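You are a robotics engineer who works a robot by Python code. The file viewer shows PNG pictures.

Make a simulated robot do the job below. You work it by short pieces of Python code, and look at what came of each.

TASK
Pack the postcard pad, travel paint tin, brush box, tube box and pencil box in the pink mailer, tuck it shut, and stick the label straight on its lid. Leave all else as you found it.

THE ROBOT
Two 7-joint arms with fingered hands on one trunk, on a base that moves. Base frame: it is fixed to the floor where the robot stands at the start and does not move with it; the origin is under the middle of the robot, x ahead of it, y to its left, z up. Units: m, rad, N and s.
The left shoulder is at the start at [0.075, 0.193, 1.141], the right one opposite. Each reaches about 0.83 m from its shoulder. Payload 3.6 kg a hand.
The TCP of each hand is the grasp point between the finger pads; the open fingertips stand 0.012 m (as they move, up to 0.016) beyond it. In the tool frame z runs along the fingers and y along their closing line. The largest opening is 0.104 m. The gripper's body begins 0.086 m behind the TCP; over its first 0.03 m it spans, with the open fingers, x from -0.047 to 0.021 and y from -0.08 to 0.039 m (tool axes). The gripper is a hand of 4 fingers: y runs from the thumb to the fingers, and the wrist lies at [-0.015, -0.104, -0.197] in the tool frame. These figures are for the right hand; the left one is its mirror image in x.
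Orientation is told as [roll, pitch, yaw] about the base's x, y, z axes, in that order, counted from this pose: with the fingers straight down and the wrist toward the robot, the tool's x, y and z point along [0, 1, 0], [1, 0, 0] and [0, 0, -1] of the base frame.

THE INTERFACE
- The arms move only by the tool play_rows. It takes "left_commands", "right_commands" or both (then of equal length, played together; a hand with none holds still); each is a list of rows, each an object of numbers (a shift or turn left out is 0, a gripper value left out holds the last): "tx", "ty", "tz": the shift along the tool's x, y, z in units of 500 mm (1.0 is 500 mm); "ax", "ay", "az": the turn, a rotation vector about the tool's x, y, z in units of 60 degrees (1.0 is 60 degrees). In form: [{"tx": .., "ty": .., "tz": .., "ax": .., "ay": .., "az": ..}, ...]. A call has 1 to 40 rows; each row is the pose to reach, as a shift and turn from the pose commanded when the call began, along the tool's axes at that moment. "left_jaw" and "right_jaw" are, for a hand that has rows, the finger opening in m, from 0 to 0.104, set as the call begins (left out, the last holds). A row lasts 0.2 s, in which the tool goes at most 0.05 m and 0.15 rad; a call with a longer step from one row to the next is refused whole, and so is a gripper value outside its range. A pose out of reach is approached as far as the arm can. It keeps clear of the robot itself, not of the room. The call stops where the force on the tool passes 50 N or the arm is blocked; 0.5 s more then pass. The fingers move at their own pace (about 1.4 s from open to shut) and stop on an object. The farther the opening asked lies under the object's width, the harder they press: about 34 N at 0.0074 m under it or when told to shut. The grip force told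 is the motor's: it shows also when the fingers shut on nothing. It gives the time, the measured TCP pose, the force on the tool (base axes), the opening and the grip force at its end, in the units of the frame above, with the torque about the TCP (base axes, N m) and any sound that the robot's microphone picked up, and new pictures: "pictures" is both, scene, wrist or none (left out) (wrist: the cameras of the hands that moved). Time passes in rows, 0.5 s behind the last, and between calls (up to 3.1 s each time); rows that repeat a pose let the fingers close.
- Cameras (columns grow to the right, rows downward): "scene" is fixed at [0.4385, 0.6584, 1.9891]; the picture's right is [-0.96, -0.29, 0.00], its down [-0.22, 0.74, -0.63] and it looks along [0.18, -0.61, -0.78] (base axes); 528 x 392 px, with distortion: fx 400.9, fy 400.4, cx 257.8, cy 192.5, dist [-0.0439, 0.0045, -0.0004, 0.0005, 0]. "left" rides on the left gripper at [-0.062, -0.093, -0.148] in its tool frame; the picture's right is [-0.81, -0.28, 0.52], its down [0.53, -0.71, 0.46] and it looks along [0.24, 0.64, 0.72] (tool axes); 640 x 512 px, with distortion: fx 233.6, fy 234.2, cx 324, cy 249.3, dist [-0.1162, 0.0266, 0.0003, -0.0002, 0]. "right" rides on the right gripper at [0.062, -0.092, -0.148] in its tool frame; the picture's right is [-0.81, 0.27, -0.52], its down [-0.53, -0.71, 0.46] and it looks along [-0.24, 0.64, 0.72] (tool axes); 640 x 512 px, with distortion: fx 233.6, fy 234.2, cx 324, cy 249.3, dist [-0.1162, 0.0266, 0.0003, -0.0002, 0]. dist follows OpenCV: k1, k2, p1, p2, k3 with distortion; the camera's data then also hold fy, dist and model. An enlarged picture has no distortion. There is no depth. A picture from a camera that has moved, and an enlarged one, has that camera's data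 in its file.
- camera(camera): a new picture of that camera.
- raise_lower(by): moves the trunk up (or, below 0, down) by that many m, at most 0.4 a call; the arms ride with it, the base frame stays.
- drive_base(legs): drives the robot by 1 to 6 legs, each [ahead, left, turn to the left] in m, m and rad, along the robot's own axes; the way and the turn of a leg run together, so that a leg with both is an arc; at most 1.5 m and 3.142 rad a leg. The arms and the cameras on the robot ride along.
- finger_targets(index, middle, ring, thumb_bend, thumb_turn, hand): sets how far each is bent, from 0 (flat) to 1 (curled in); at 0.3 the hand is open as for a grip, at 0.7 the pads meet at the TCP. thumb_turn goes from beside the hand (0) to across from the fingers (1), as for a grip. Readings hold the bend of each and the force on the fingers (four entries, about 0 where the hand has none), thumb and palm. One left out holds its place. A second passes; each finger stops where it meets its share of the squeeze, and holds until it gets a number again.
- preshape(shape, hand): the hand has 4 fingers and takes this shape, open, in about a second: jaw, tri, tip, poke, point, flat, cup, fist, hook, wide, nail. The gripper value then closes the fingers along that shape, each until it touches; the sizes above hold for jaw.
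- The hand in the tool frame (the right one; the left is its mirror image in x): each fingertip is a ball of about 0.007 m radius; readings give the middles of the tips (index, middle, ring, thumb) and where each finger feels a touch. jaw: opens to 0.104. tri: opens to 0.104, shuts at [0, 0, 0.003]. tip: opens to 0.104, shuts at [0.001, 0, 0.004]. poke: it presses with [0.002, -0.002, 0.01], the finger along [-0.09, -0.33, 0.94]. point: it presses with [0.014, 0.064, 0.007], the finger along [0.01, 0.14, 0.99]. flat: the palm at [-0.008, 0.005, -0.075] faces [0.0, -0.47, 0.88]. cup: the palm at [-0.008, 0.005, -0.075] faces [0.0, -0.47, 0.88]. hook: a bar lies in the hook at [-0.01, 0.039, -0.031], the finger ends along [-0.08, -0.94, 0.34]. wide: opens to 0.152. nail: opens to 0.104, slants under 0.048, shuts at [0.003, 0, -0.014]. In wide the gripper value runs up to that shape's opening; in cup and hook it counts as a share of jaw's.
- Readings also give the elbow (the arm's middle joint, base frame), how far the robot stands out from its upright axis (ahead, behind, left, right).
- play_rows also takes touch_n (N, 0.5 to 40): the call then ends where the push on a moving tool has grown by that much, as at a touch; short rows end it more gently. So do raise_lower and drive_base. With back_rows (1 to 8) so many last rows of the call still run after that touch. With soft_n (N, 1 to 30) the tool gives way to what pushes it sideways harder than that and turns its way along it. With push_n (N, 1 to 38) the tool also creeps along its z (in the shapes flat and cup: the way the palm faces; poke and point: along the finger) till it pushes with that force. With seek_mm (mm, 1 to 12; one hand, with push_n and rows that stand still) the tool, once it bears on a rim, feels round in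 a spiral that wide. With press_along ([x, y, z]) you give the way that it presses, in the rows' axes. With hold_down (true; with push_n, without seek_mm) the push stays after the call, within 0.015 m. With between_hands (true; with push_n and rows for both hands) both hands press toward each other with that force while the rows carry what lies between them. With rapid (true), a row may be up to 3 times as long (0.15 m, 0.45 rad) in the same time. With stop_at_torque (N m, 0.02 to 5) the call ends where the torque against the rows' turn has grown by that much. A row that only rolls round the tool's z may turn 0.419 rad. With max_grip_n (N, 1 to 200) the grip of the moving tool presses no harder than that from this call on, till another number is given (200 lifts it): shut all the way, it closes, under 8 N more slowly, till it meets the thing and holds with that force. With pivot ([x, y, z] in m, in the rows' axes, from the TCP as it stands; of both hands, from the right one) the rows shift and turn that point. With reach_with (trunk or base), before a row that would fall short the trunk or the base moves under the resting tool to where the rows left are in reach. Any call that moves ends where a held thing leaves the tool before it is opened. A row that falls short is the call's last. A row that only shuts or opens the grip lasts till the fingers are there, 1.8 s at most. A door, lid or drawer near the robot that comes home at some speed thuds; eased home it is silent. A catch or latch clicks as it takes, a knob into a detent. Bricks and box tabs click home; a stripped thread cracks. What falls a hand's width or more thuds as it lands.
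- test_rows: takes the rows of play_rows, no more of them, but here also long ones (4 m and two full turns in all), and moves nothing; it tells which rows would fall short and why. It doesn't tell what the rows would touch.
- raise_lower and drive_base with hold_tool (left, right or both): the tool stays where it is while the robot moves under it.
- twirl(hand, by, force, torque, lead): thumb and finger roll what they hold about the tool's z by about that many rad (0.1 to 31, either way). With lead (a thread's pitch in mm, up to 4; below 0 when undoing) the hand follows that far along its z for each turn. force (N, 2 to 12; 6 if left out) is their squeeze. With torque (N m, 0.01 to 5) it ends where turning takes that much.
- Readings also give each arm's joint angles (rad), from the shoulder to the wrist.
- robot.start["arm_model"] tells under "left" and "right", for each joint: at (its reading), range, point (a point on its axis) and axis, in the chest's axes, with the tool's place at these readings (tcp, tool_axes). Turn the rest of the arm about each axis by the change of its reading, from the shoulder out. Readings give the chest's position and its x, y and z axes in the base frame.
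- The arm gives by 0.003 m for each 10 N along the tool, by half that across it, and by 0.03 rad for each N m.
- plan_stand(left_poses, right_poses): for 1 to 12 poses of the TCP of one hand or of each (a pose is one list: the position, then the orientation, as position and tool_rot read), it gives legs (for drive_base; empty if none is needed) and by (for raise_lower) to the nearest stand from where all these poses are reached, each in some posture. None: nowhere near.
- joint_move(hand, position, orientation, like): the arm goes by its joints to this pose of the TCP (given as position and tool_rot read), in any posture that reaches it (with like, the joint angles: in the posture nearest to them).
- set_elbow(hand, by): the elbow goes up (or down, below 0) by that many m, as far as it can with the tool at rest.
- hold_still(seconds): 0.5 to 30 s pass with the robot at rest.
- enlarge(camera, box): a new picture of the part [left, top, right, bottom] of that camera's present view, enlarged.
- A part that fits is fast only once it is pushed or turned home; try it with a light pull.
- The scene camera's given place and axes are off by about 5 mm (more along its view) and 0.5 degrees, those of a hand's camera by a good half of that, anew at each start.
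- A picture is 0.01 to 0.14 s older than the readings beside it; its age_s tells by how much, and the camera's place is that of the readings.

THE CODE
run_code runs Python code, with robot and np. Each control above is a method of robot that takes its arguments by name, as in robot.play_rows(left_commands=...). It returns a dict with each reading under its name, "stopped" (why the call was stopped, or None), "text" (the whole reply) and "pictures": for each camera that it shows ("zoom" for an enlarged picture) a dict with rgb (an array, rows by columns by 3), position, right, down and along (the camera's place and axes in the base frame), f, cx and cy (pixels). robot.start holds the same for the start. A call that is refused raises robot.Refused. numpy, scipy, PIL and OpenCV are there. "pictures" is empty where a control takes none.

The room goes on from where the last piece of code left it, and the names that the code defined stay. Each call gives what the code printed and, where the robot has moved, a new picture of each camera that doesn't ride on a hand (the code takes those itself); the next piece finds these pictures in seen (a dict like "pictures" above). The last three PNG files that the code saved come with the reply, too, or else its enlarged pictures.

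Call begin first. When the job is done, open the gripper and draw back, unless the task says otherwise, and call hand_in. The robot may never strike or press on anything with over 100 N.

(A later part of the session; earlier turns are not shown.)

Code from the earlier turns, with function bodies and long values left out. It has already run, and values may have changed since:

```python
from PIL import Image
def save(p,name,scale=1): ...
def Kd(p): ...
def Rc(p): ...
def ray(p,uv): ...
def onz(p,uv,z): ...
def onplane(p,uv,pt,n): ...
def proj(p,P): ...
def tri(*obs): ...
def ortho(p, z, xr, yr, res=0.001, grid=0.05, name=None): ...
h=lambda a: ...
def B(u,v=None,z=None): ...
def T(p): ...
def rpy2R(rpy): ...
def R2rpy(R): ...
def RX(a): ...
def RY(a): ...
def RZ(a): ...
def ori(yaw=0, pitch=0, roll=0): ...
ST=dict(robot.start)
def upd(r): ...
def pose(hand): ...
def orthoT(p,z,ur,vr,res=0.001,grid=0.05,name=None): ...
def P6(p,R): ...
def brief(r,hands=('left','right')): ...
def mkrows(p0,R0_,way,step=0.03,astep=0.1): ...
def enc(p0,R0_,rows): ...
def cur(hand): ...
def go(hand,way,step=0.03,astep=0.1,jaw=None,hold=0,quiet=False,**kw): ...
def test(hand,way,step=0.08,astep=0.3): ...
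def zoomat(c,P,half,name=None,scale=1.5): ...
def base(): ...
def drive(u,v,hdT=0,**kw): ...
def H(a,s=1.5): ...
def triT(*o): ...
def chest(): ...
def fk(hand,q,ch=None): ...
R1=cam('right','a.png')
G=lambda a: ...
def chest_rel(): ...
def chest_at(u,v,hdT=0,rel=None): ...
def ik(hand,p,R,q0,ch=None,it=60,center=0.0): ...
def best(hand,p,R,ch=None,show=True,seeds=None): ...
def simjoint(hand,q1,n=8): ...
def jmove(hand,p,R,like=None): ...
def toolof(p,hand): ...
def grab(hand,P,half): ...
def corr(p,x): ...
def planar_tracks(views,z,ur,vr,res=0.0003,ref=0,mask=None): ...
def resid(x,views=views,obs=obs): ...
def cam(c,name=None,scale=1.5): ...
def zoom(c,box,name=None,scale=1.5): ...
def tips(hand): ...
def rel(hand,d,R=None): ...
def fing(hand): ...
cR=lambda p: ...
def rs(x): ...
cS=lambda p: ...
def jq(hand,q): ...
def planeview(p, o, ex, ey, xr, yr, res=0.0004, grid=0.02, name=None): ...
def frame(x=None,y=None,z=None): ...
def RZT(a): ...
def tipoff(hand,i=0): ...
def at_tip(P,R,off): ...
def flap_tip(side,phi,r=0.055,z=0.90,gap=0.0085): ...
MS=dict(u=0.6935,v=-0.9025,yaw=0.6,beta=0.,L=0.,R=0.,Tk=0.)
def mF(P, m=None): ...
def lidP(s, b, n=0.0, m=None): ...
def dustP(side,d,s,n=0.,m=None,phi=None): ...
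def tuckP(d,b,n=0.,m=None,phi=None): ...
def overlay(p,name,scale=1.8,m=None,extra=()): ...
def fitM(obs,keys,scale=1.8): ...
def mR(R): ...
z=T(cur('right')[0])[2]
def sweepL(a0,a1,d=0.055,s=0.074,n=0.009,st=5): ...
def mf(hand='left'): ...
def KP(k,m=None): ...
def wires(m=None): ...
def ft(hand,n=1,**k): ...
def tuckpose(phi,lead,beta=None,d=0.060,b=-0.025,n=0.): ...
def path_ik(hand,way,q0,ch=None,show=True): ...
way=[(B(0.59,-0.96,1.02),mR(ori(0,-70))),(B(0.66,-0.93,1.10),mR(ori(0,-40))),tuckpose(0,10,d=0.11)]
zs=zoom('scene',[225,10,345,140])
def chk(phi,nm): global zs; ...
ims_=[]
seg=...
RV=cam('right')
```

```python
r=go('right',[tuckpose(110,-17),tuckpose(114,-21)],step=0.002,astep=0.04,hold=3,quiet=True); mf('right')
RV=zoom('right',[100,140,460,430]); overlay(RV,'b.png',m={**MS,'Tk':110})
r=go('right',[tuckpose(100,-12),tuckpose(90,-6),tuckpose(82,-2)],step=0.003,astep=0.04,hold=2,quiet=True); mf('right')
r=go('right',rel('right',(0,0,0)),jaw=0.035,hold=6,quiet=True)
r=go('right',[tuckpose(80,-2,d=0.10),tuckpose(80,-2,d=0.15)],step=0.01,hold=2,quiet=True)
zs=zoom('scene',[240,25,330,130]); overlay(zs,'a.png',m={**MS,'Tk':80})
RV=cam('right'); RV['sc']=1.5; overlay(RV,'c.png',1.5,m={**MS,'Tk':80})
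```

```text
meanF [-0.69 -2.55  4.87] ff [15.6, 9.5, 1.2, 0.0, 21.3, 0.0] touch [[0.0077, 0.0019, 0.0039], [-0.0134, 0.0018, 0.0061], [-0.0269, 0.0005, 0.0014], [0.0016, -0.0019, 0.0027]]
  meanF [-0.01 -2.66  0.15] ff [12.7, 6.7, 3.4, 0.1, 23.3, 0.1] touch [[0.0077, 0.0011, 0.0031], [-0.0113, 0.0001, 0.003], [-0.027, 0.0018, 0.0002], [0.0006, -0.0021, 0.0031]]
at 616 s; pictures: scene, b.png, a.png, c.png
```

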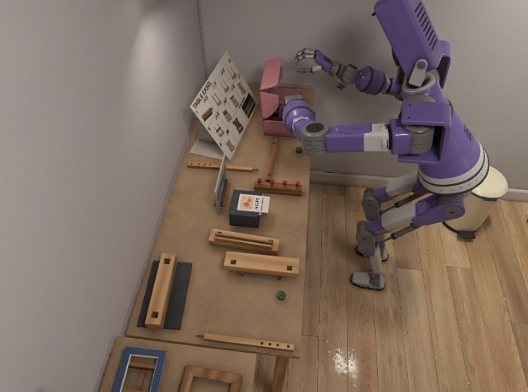

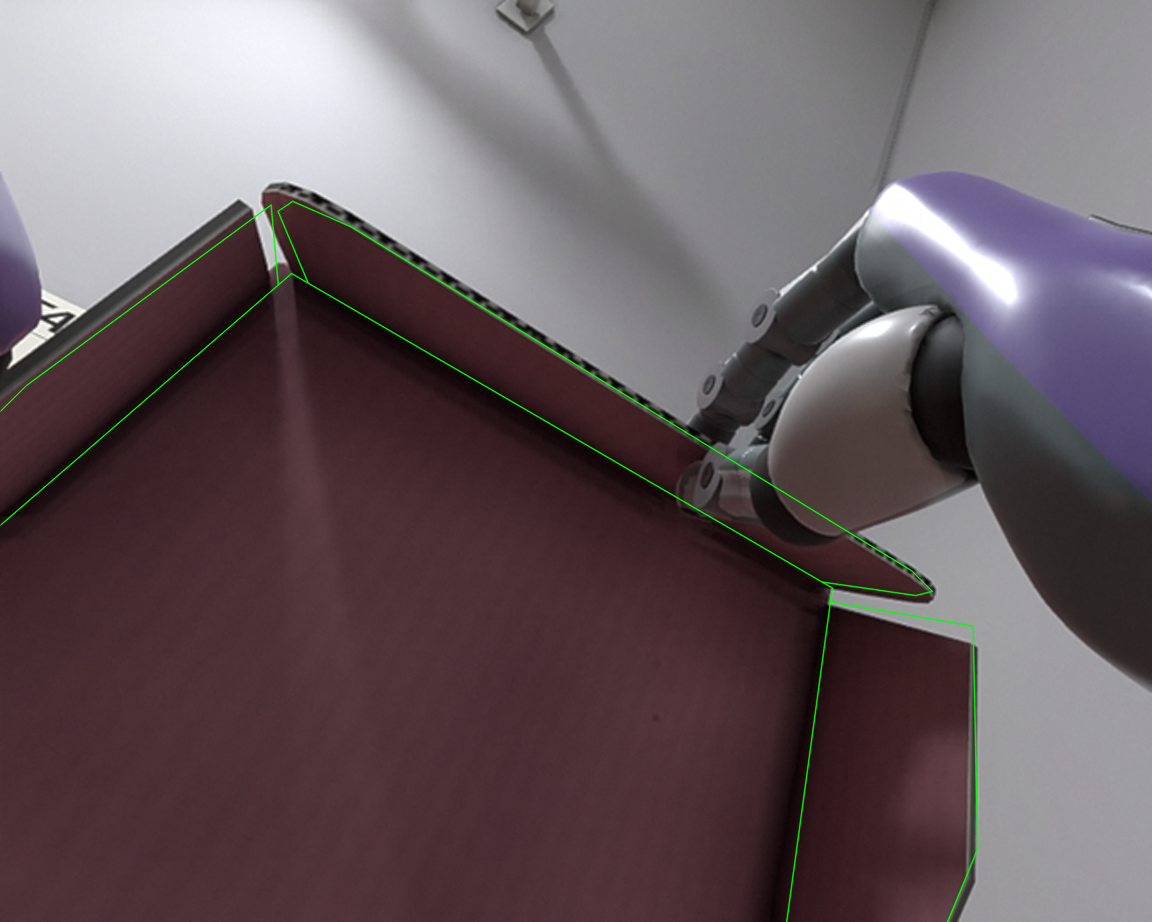

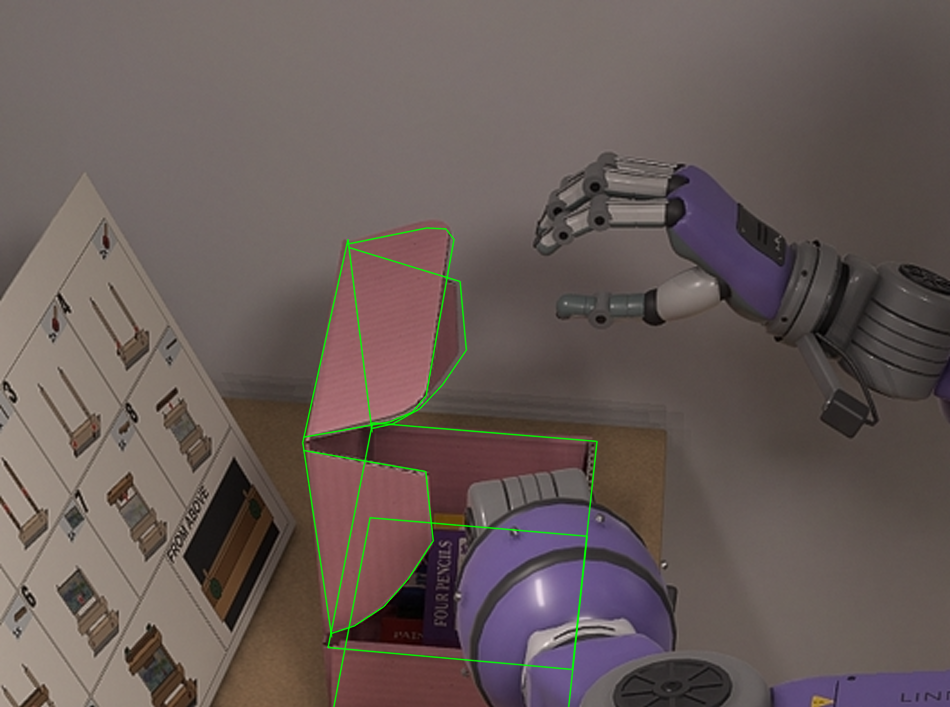

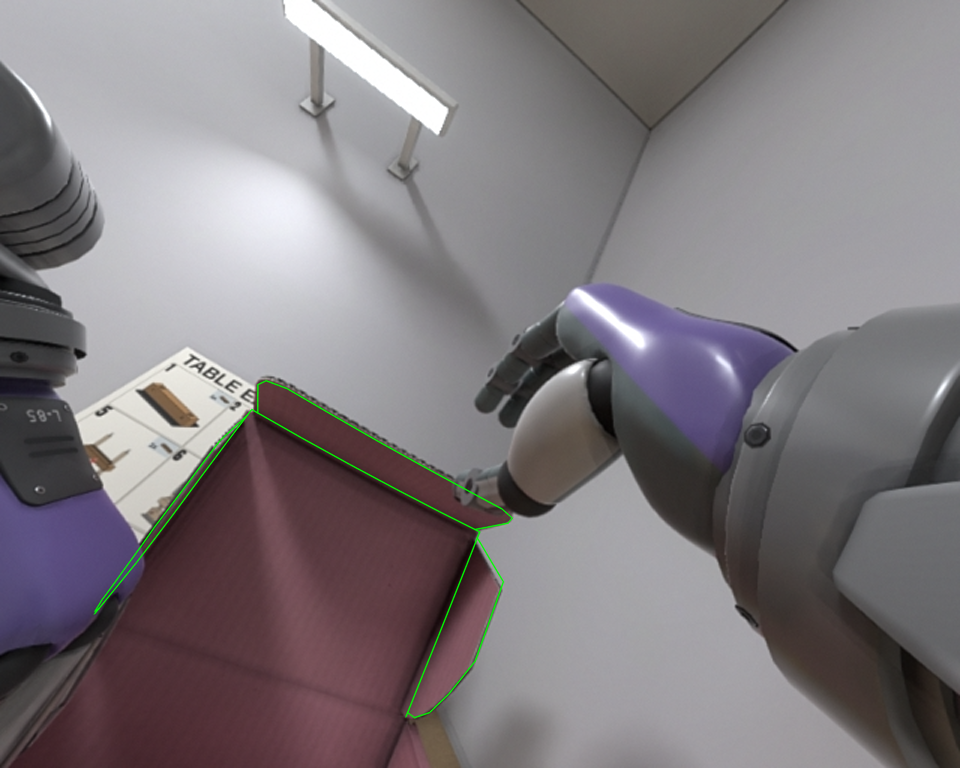

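```python
MS['Tk']=77
print(MS)
r=robot.hold_still(seconds=0.5); print(r['text'])
p=zoom('scene',[215,10,355,150],'s1',1.0)
import inspect
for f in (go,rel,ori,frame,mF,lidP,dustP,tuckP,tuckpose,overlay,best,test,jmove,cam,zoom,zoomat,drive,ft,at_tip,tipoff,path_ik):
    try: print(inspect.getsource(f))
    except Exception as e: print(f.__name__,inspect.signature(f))
```

```text
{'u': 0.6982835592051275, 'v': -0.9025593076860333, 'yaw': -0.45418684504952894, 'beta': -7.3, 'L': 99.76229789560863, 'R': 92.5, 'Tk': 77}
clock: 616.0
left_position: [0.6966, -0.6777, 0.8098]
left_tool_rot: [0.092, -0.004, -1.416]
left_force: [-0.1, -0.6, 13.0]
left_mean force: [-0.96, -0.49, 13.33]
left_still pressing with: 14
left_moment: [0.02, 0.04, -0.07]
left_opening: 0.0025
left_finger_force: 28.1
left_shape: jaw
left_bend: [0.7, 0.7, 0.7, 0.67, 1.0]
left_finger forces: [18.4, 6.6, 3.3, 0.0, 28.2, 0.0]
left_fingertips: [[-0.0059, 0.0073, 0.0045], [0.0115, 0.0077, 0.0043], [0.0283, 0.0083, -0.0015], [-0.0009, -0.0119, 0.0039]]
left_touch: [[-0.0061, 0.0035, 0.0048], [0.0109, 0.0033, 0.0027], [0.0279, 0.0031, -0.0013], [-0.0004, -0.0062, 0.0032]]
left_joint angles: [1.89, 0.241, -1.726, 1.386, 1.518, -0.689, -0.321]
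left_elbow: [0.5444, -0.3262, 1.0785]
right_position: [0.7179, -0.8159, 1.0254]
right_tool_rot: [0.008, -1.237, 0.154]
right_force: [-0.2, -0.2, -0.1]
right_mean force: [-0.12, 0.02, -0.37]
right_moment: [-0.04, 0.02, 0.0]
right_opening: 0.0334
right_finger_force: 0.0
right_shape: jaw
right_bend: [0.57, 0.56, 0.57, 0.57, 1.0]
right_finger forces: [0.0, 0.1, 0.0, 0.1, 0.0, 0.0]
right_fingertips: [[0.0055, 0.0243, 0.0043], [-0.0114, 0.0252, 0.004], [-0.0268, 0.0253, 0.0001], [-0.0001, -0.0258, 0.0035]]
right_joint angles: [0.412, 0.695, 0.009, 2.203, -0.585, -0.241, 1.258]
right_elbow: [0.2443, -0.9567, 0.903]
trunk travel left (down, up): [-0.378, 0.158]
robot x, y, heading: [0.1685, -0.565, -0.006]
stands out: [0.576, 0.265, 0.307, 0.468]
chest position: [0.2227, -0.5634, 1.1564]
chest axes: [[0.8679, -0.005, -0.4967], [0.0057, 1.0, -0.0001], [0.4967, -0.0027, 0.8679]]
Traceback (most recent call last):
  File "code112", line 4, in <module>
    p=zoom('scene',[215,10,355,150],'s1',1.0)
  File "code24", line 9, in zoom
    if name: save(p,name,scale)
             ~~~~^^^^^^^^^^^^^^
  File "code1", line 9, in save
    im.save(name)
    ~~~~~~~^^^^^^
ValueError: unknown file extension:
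at 616 s; pictures: scene, 550_zoom.png
```

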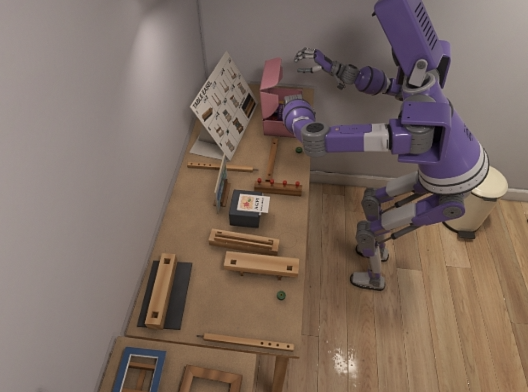

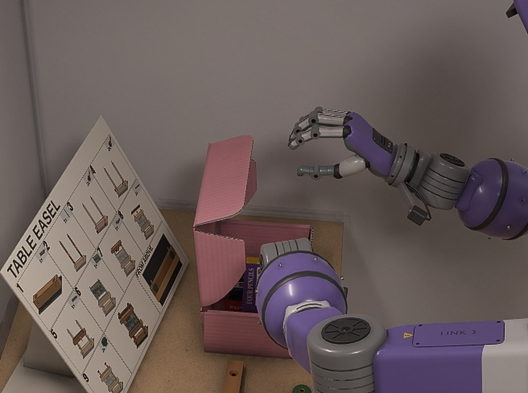

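```python
import inspect
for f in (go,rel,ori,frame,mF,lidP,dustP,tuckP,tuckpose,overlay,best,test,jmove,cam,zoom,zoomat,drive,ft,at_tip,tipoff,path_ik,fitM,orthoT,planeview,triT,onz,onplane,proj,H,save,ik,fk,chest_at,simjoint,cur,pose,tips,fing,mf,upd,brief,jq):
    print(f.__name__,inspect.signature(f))
print(KP.keys() if hasattr(KP,'keys') else KP)
pl=cam('left','l.png',1.8); overlay(pl,'l.png',m=MS)
pr=cam('right','r.png',1.8); overlay(pr,'r.png',m=MS)
print(lidP(0.155,0,0),tuckP(0.077,0,0),tuckP(0,0,0))
print(np.round(dustP('L',0.05,0.0,0),4) if True else '')
```

```text
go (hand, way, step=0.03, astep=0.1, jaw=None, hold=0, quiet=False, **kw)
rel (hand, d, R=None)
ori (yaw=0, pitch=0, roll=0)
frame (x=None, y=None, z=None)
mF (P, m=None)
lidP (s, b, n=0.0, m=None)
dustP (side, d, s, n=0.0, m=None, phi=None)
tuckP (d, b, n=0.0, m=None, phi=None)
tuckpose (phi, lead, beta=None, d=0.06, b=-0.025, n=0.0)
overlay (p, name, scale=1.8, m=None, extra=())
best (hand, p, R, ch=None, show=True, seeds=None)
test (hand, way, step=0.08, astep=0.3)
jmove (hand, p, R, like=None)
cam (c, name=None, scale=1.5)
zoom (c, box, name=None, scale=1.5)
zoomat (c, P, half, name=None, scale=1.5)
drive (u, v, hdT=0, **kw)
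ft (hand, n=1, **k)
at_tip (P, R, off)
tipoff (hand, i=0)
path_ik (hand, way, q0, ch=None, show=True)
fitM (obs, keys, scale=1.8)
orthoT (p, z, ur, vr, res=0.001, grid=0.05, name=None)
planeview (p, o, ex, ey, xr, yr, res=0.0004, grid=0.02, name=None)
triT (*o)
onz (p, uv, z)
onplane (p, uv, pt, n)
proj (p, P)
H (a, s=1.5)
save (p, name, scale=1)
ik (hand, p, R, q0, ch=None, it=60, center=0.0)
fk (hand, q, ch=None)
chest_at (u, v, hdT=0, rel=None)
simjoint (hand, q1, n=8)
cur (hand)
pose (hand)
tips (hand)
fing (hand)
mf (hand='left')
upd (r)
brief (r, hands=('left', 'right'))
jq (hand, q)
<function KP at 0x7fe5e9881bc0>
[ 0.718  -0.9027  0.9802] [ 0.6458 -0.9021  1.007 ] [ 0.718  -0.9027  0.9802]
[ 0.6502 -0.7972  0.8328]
at 616 s; pictures: l.png, r.png
```

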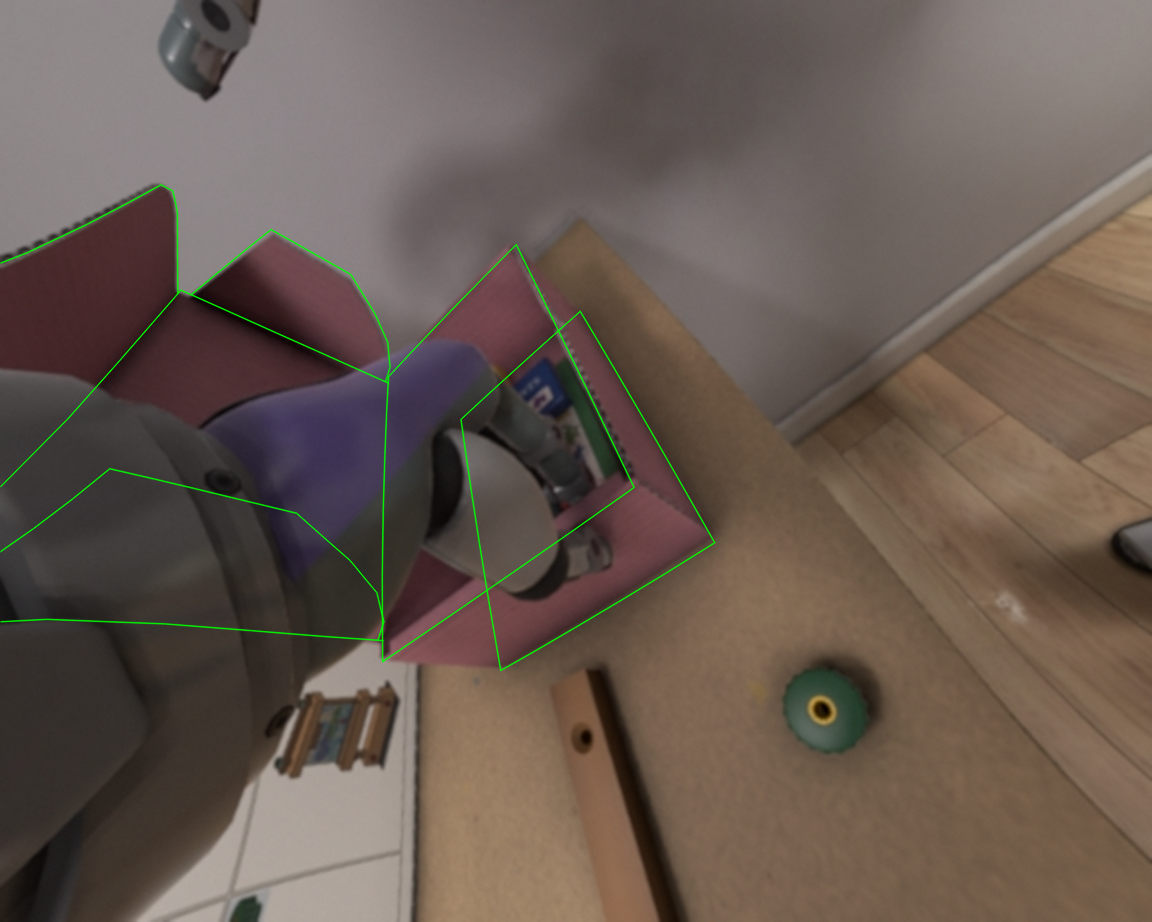

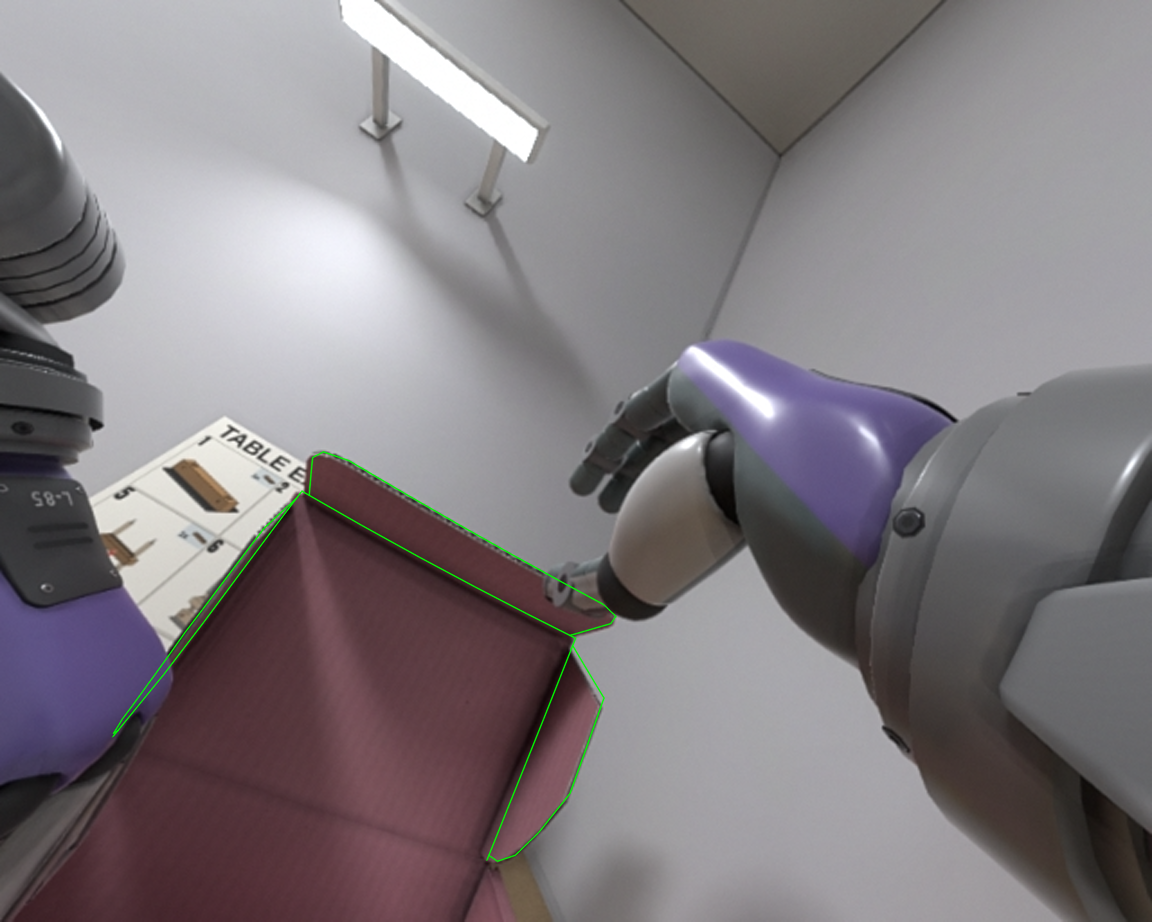

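```python
p,R=cur('left'); print(T(p))
go('left',rel('left',(0,0,0.003)),hold=1)
print(mf('left'))
go('left',rel('left',(0,0,0.0)),jaw=0.035,hold=5)
go('left',rel('left',(0,0,0.05)),step=0.012,touch_n=4)
pl=cam('left','l.png',1.8); overlay(pl,'l.png',m=MS)
print(T(cur('left')[0]))
```

```text
[ 0.5726 -0.7854  0.8098]
t=616.5 stopped=None
 left T=[ 0.5724 -0.7852  0.81  ] rpyT=[  5.3  -0.1 -90.8] F_T=[ 1.2 -0.7  8.7] M=[-0.03  0.01 -0.09] open=0.0026 grip=27.8 elbowT=[ 0.485 -0.414  1.082] q=[ 1.89  0.24 -1.73  1.39  1.52 -0.69 -0.32]
 extra: {'left_touch': [[-0.0066, 0.0041, 0.0045], [0.0107, 0.0027, 0.0044], [0.028, 0.003, -0.0008], [-0.0006, -0.0059, 0.003]], "left joints allow a turn about the tool's z of": [1.047, -2.618]}
  meanF [-0.32  0.22 12.78] ff [18.2, 6.5, 3.3, 0.0, 26.7, 0.0] touch [[-0.0066, 0.0041, 0.0045], [0.0107, 0.0027, 0.0044], [0.028, 0.003, -0.0008], [-0.0006, -0.0059, 0.003]]
None
t=619.3 stopped=None
 left T=[ 0.5723 -0.7851  0.8102] rpyT=[  5.3  -0.1 -90.8] F_T=[ 0.4 -0.6  0.2] M=[-0.01 -0.03  0.01] open=0.0350 grip=0.1 elbowT=[ 0.485 -0.413  1.08 ] q=[ 1.89  0.24 -1.73  1.39  1.51 -0.69 -0.31]
 extra: {'left_mean force': [-0.12, -0.22, 0.25], 'right_mean force': [0.05, 0.2, 0.04], "left joints allow a turn about the tool's z of": [1.047, -2.443]}
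t=621.8 stopped=None
 left T=[ 0.5716 -0.7837  0.8555] rpyT=[  5.3  -0.1 -90.8] F_T=[-0.9  0.3  0.2] M=[0. 0. 0.] open=0.0350 grip=0.1 elbowT=[ 0.489 -0.405  1.103] q=[ 1.96  0.27 -1.68  1.46  1.53 -0.76 -0.27]
 extra: {"left joints allow a turn about the tool's z of": [1.222, -2.618]}
[ 0.5726 -0.7854  0.8628]
at 622 s; pictures: scene, l.png
```

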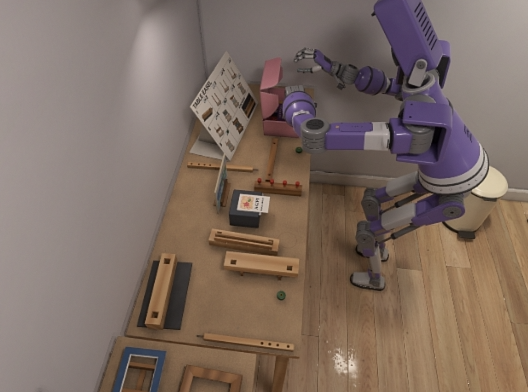

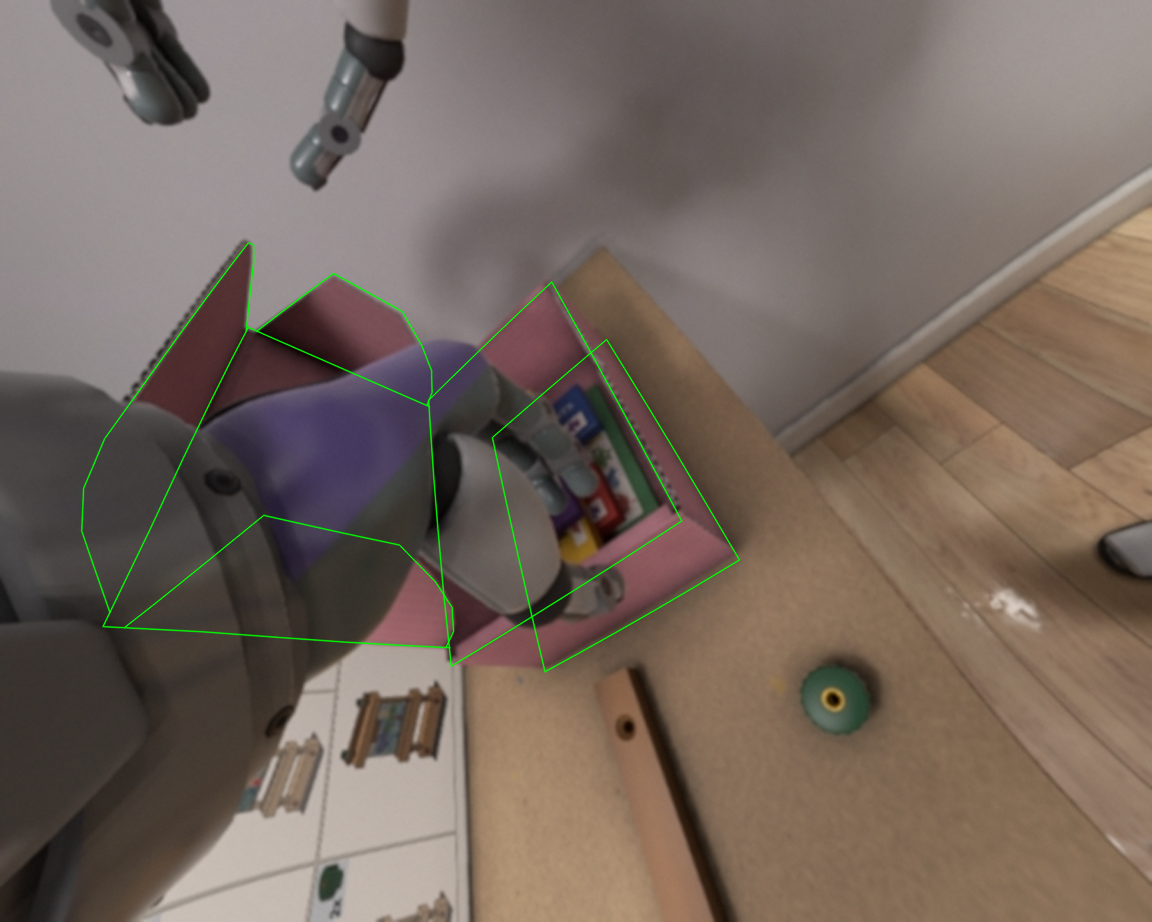

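```python
print(base(), ST['chest position'] if 'chest position' in ST else '')
FT=np.array([-0.003,0.059,0.004])  # between index and middle tips, open jaw (right)
def lidpush(beta,pitch,s=0.13,b=0.0,n=None,gap=0.0,off=FT):
    m={**MS,'beta':beta}
    P0=lidP(s,b,0,m); 
    be=np.radians(beta); nout=mF([np.cos(be),0,0.8+np.sin(be)])-mF([0,0,0.8])
    R=ori(MS['yaw'],pitch,0)
    return at_tip(P0+nout*(0.0095+gap),R,off)
x=lidpush(-7.3,0); print(x if not isinstance(x,tuple) else (T(x[0]),x[1]))
q0=np.array(ST['right_joint angles'])
way=[(B(0.575,-0.92,1.07),ori(0,-50,0)),(B(0.58,-0.91,1.07),ori(0,-25,0)),(B(0.60,-0.90,1.07),ori(0,-5,0)),(B(0.68,-0.90,1.05),ori(0,-5,0))]
for be,pi in [(-7.3,-5),(10,-8),(30,-15),(45,-20),(60,-24),(75,-20)]:
    x=lidpush(be,pi); way.append(x if isinstance(x,tuple) else (x,ori(MS['yaw'],pi,0)))
path_ik('right',way,q0)
print('left')
for yaw,pitch,roll in [(-90,-5,0),(-90,-20,0),(-90,-35,0),(-75,-20,0),(-75,-35,0)]:
    for b in (0.03,0.07):
        print(yaw,pitch,b,end=' ')
        path_ik('left',[(B(*mF([0.015,b,0.81])),ori(yaw,pitch,roll))],np.array(ST['left_joint angles']))
```

```text
base T [ 0.0709 -0.5853] headingT -10.0 stands out [0.576, 0.265, 0.313, 0.468] chestT [ 0.1264 -0.5931  1.1558] tilt 29.8 travel [-0.379, 0.157]
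None [0.2245, -0.5633, 1.1558]
(array([ 0.6652, -0.8993,  0.9582]), array([[-0.1607,  0.987 ,  0.    ],
       [ 0.987 ,  0.1607,  0.    ],
       [ 0.    ,  0.    , -1.    ]]))
  T [ 0.575 -0.92   1.07 ] e 0.000 m 0.18 [ 0.86  1.28 -0.33  2.34  0.15 -0.71  1.18] elbow [ 0.117 -1.087  1.061] wrist [ 0.357 -0.935  1.117]
  T [ 0.58 -0.91  1.07] e 0.000 m 0.33 [ 1.48  1.14 -0.63  2.18  0.87 -1.18  0.73] elbow [ 0.192 -1.081  1.081] wrist [ 0.402 -0.925  1.205]
  T [ 0.6  -0.9   1.07] e 0.000 m 0.45 [ 1.77  0.88 -0.76  1.86  1.07 -1.56  0.56] elbow [ 0.276 -1.047  1.098] wrist [ 0.479 -0.915  1.257]
  T [ 0.68 -0.9   1.05] e 0.000 m 0.56 [ 1.82  0.69 -0.83  1.52  0.97 -1.45  0.42] elbow [ 0.324 -1.009  1.097] wrist [ 0.559 -0.915  1.237]
  T [ 0.665 -0.899  0.953] e 0.000 m 0.73 [ 1.6   0.77 -0.86  1.64  0.88 -1.28  0.5 ] elbow [ 0.292 -1.022  1.049] wrist [ 0.544 -0.913  1.14 ]
  T [ 0.626 -0.899  0.952] e 0.000 m 0.65 [ 1.5   0.9  -0.82  1.86  0.85 -1.25  0.61] elbow [ 0.253 -1.045  1.045] wrist [ 0.495 -0.913  1.133]
  T [ 0.584 -0.899  0.932] e 0.000 m 0.41 [ 1.3   1.07 -0.78  2.1   0.7  -1.09  0.77] elbow [ 0.194 -1.069  1.041] wrist [ 0.431 -0.913  1.096]
  T [ 0.556 -0.898  0.909] e 0.000 m 0.29 [ 1.11  1.18 -0.76  2.22  0.49 -0.95  0.93] elbow [ 0.154 -1.078  1.043] wrist [ 0.391 -0.913  1.058]
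  T [ 0.535 -0.898  0.879] e 0.000 m 0.25 [ 0.92  1.24 -0.75  2.27  0.22 -0.83  1.12] elbow [ 0.125 -1.081  1.042] wrist [ 0.359 -0.912  1.017]
  T [ 0.518 -0.898  0.853] e 0.000 m 0.25 [ 0.89  1.24 -0.78  2.26  0.23 -0.83  1.11] elbow [ 0.121 -1.081  1.042] wrist [ 0.353 -0.912  1.002]
left
-90 -5 0.03   T [ 0.714 -0.873  0.81 ] e 0.078 m 0.00 [ 1.8  -0.4  -1.33  0.03  1.82 -0.97 -1.24] elbow [ 0.413 -0.599  1.072] wrist [ 0.653 -0.738  0.988]
-90 -5 0.07   T [ 0.714 -0.833  0.81 ] e 0.050 m 0.00 [ 1.82 -0.35 -1.34  0.03  1.85 -0.99 -1.29] elbow [ 0.424 -0.585  1.075] wrist [ 0.672 -0.712  0.996]
-90 -20 0.03   T [ 0.714 -0.873  0.81 ] e 0.042 m 0.00 [ 1.79 -0.4  -1.38  0.03  1.74 -0.73 -1.29] elbow [ 0.412 -0.599  1.069] wrist [ 0.652 -0.738  0.985]
-90 -20 0.07   T [ 0.714 -0.833  0.81 ] e 0.000 m 0.21 [ 1.82 -0.19 -1.53  0.43  1.71 -0.7  -1.06] elbow [ 0.447 -0.544  1.065] wrist [ 0.66  -0.728  1.   ]
-90 -35 0.03   T [ 0.714 -0.873  0.81 ] e 0.000 m 0.19 [ 1.82 -0.21 -1.75  0.61  1.33 -0.44 -0.63] elbow [ 0.444 -0.548  1.062] wrist [ 0.612 -0.768  0.98 ]
-90 -35 0.07   T [ 0.714 -0.833  0.81 ] e 0.000 m 0.38 [ 1.86 -0.02 -1.79  0.89  1.16 -0.44 -0.4 ] elbow [ 0.468 -0.494  1.069] wrist [ 0.613 -0.728  0.98 ]
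-75 -20 0.03   T [ 0.714 -0.873  0.81 ] e 0.000 m 0.02 [ 1.79 -0.38 -1.53  0.19  1.6  -0.55 -0.81] elbow [ 0.415 -0.594  1.065] wrist [ 0.634 -0.768  0.991]
-75 -20 0.07   T [ 0.714 -0.833  0.81 ] e 0.000 m 0.33 [ 1.84 -0.07 -1.7   0.74  1.38 -0.52 -0.35] elbow [ 0.463 -0.507  1.066] wrist [ 0.635 -0.728  0.991]
-75 -35 0.03   T [ 0.714 -0.873  0.81 ] e 0.000 m 0.25 [ 1.82 -0.16 -1.8   0.77  0.73 -0.42  0.21] elbow [ 0.45  -0.532  1.057] wrist [ 0.59  -0.768  0.964]
-75 -35 0.07   T [ 0.714 -0.833  0.81 ] e 0.000 m 0.42 [ 1.81  0.02 -1.75  1.    0.6  -0.49  0.28] elbow [ 0.467 -0.482  1.054] wrist [ 0.59  -0.728  0.964]
at 622 s; pictures: none, as the robot has not moved
```

```python
go('left',[(B(0.575,-0.69,0.875),ori(-90,-15,0)),(B(0.66,-0.68,0.875),ori(-90,-30,0))],jaw=0.0,max_grip_n=6,step=0.025,astep=0.08)
go('right',[(B(0.572,-0.905,1.07),ori(0,-50,0)),(B(0.58,-0.885,1.075),ori(0,-25,0)),(B(0.61,-0.875,1.075),ori(0,-5,0))],jaw=0.104,step=0.025,astep=0.08)
pl=cam('left','l.png',1.8); overlay(pl,'l.png',m=MS)
pr=cam('right','r.png',1.8); overlay(pr,'r.png',m=MS)
print(tips('right'))
```

```text
t=623.8 stopped=None
 left T=[ 0.6588 -0.6779  0.8683] rpyT=[ 29.5   0.2 -90.1] F_T=[-0.1  0.4 -0.5] M=[ 0.01  0.01 -0.01] open=0.0000 grip=6.3 elbowT=[ 0.474 -0.312  1.114] q=[ 2.01  0.57 -1.77  1.69  1.07 -0.6  -0.2 ]
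 extra: {"left joints allow a turn about the tool's z of": [2.967, -3.142]}
t=627.6 stopped=None
 right T=[ 0.6108 -0.8759  1.0724] rpyT=[ 0.  -4.9  0.1] F_T=[0.1 0.1 0.4] M=[-0.03 -0.   -0.05] open=0.1019 grip=0.0 elbowT=[ 0.303 -1.03   1.091] q=[ 1.77  0.78 -0.74  1.84  1.01 -1.62  0.58]
 extra: {"right joints allow a turn about the tool's z of": [2.618, -2.094]}
[[ 0.6681 -0.8694  1.0749]
 [ 0.6703 -0.8874  1.0734]
 [ 0.6712 -0.9036  1.0781]
 [ 0.5504 -0.8767  1.0658]]
at 628 s; pictures: scene, l.png, r.png
```

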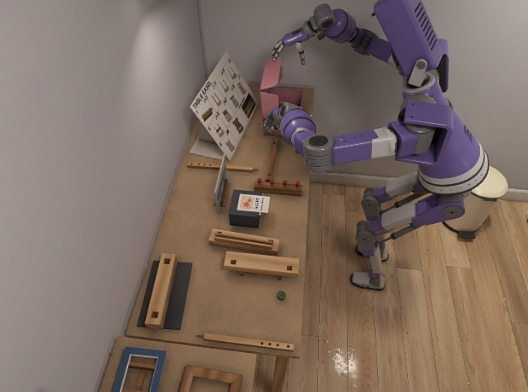

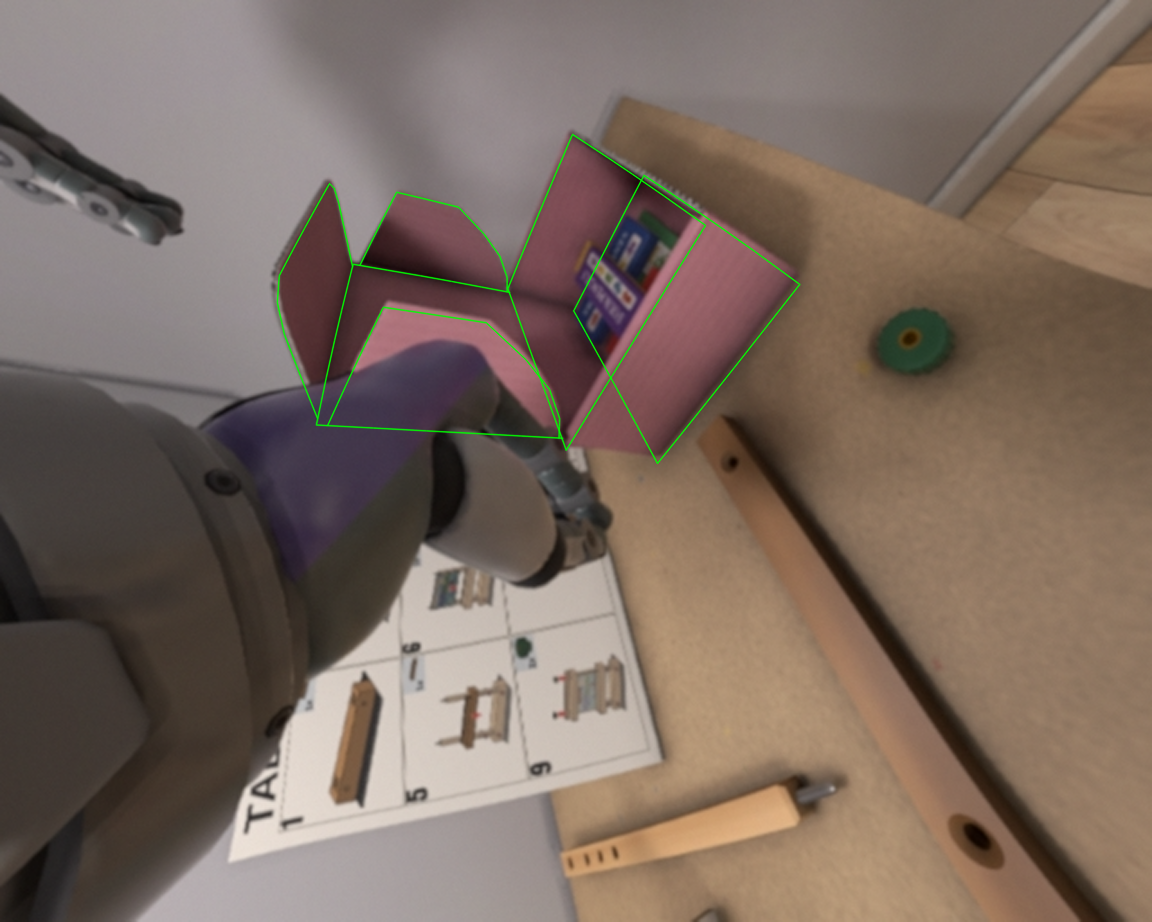

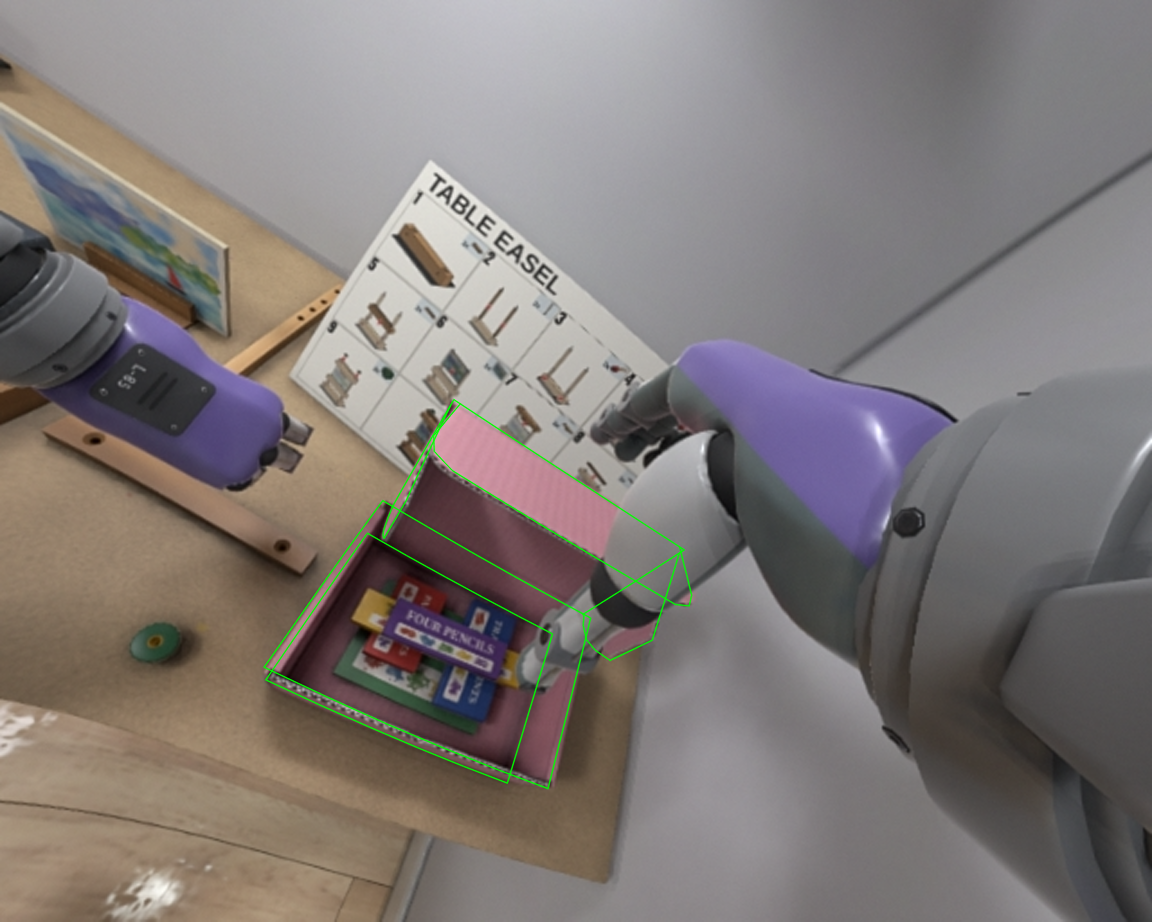

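```python
z=zoomat('right',B(0.62,-0.90,0.79),0.15)
orthoT(z,0.778,(0.50,0.74),(-1.05,-0.75),res=0.0004,grid=0.02,name='o.png')
BB=0.025
p1,R1=lidpush(-7.3,-5,b=BB,gap=0.012)
go('right',[(p1+np.array([0,0,0.10]),R1),(p1,R1)],step=0.02,touch_n=3)
pl=cam('left','l.png',1.8); overlay(pl,'l.png',m=MS)
print(tips('right'))
```

```text
Traceback (most recent call last):
  File "code117", line 1, in <module>
    z=zoomat('right',B(0.62,-0.90,0.79),0.15)
  File "code7", line 72, in zoomat
    return zoom(c,[max(0,uv[0]-hx),max(0,uv[1]-hy),min(W,uv[0]+hx),min(H,uv[1]+hy)],name,scale)
  File "code24", line 8, in zoom
    p=robot.enlarge(camera=c,box=[int(round(b)) for b in box])['pictures']['zoom']
      ~~~~~~~~~~~~~^^^^^^^^^^^^^^^^^^^^^^^^^^^^^^^^^^^^^^^^^^^
Refused: the box must be [left, top, right, bottom]
at 628 s; pictures: none, as the robot has not moved
```

```python
z=zoomat('right',B(0.62,-0.90,0.79),85)
orthoT(z,0.778,(0.50,0.74),(-1.05,-0.75),res=0.0004,grid=0.02,name='o.png')
BB=0.025
p1,R1=lidpush(-7.3,-5,b=BB,gap=0.012)
go('right',[(p1+np.array([0,0,0.10]),R1),(p1,R1)],step=0.02,touch_n=3)
pl=cam('left','l.png',1.8); overlay(pl,'l.png',m=MS)
print(tips('right'))
```

```text
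t=635.5 stopped=None
 right T=[ 0.6771 -0.8754  0.9517] rpyT=[-0.  -4.9 -0.4] F_T=[ 0.3 -0.8  1.2] M=[-0.02  0.02  0.  ] open=0.1019 grip=0.0 elbowT=[ 0.31  -1.004  1.042] q=[ 1.6   0.68 -0.84  1.61  0.82 -1.32  0.52]
 extra: {"right joints allow a turn about the tool's z of": [2.094, -1.571]}
[[ 0.7362 -0.8704  0.9536]
 [ 0.7364 -0.8874  0.9526]
 [ 0.7372 -0.9036  0.9573]
 [ 0.6166 -0.8757  0.9451]]
at 636 s; pictures: scene, o.png, l.png
```

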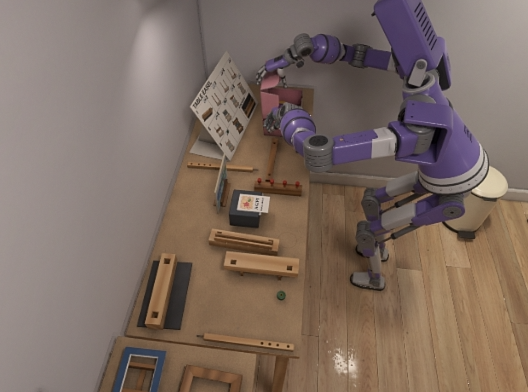

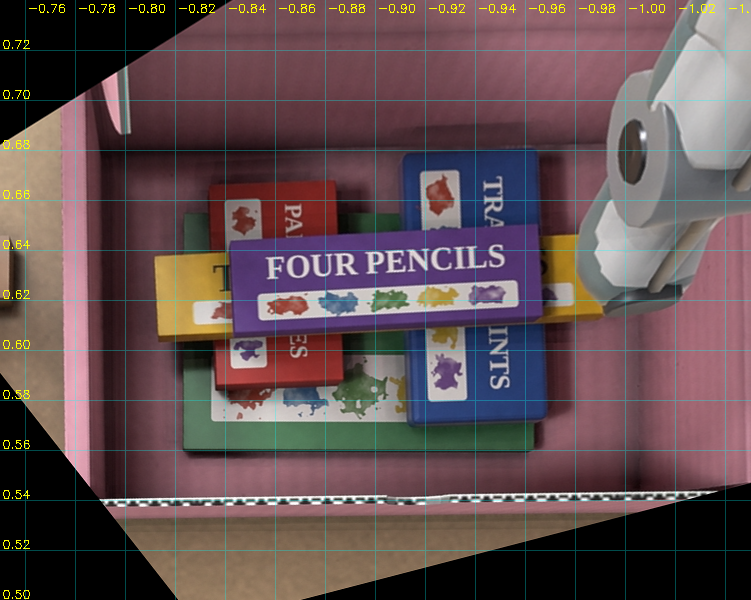

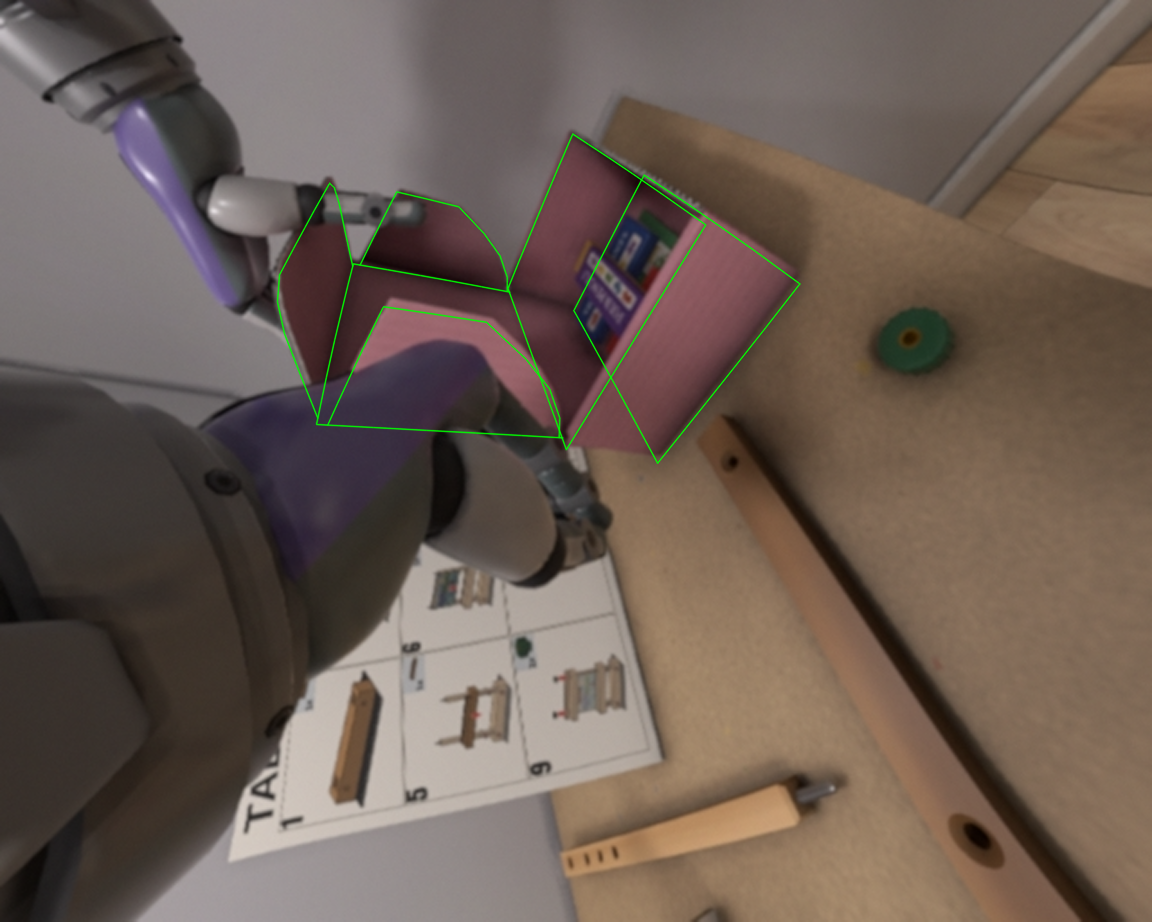

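```python
def pitch_of(be): return float(np.interp(be,[-7.3,10,30,45,60,80],[-5,-8,-15,-20,-24,-24]))
def lidway(b0,b1,st=3,**k):
    n=max(1,int(abs(b1-b0)/st+0.99))
    return [lidpush(be,pitch_of(be),b=BB,**k) for be in np.linspace(b0,b1,n+1)[1:]]
go('right',[lidpush(-7.3,-5,b=BB)]+lidway(-7.3,22),step=0.01,touch_n=4,hold=3)
mf('right')
MS['beta']=22
pl=cam('left','l.png',1.8); overlay(pl,'l.png',m=MS)
pr=cam('right','r.png',1.8); overlay(pr,'r.png',m=MS)
```

```text
t=639.5 stopped=None
 right T=[ 0.6005 -0.8719  0.9411] rpyT=[  0.3 -12.3  -0.5] F_T=[ 1.5 -0.2  0.4] M=[ 0.    0.02 -0.01] open=0.1012 grip=0.1 elbowT=[ 0.23  -1.049  1.022] q=[ 1.36  0.92 -0.76  2.05  0.71 -1.25  0.73]
 extra: {'left_mean force': [0.05, 0.08, 0.33], 'right_mean force': [1.28, -0.32, 1.43], 'right_touch': [[0.0071, 0.0398, -0.0204], None, None, None], "right joints allow a turn about the tool's z of": [2.269, -3.491]}
  meanF [ 1.21 -0.53  1.43] ff [1.3, 0.0, 0.0, 0.0, 0.0, 0.1] touch [[0.0071, 0.0398, -0.0204], None, None, None]
at 640 s; pictures: scene, l.png, r.png
```

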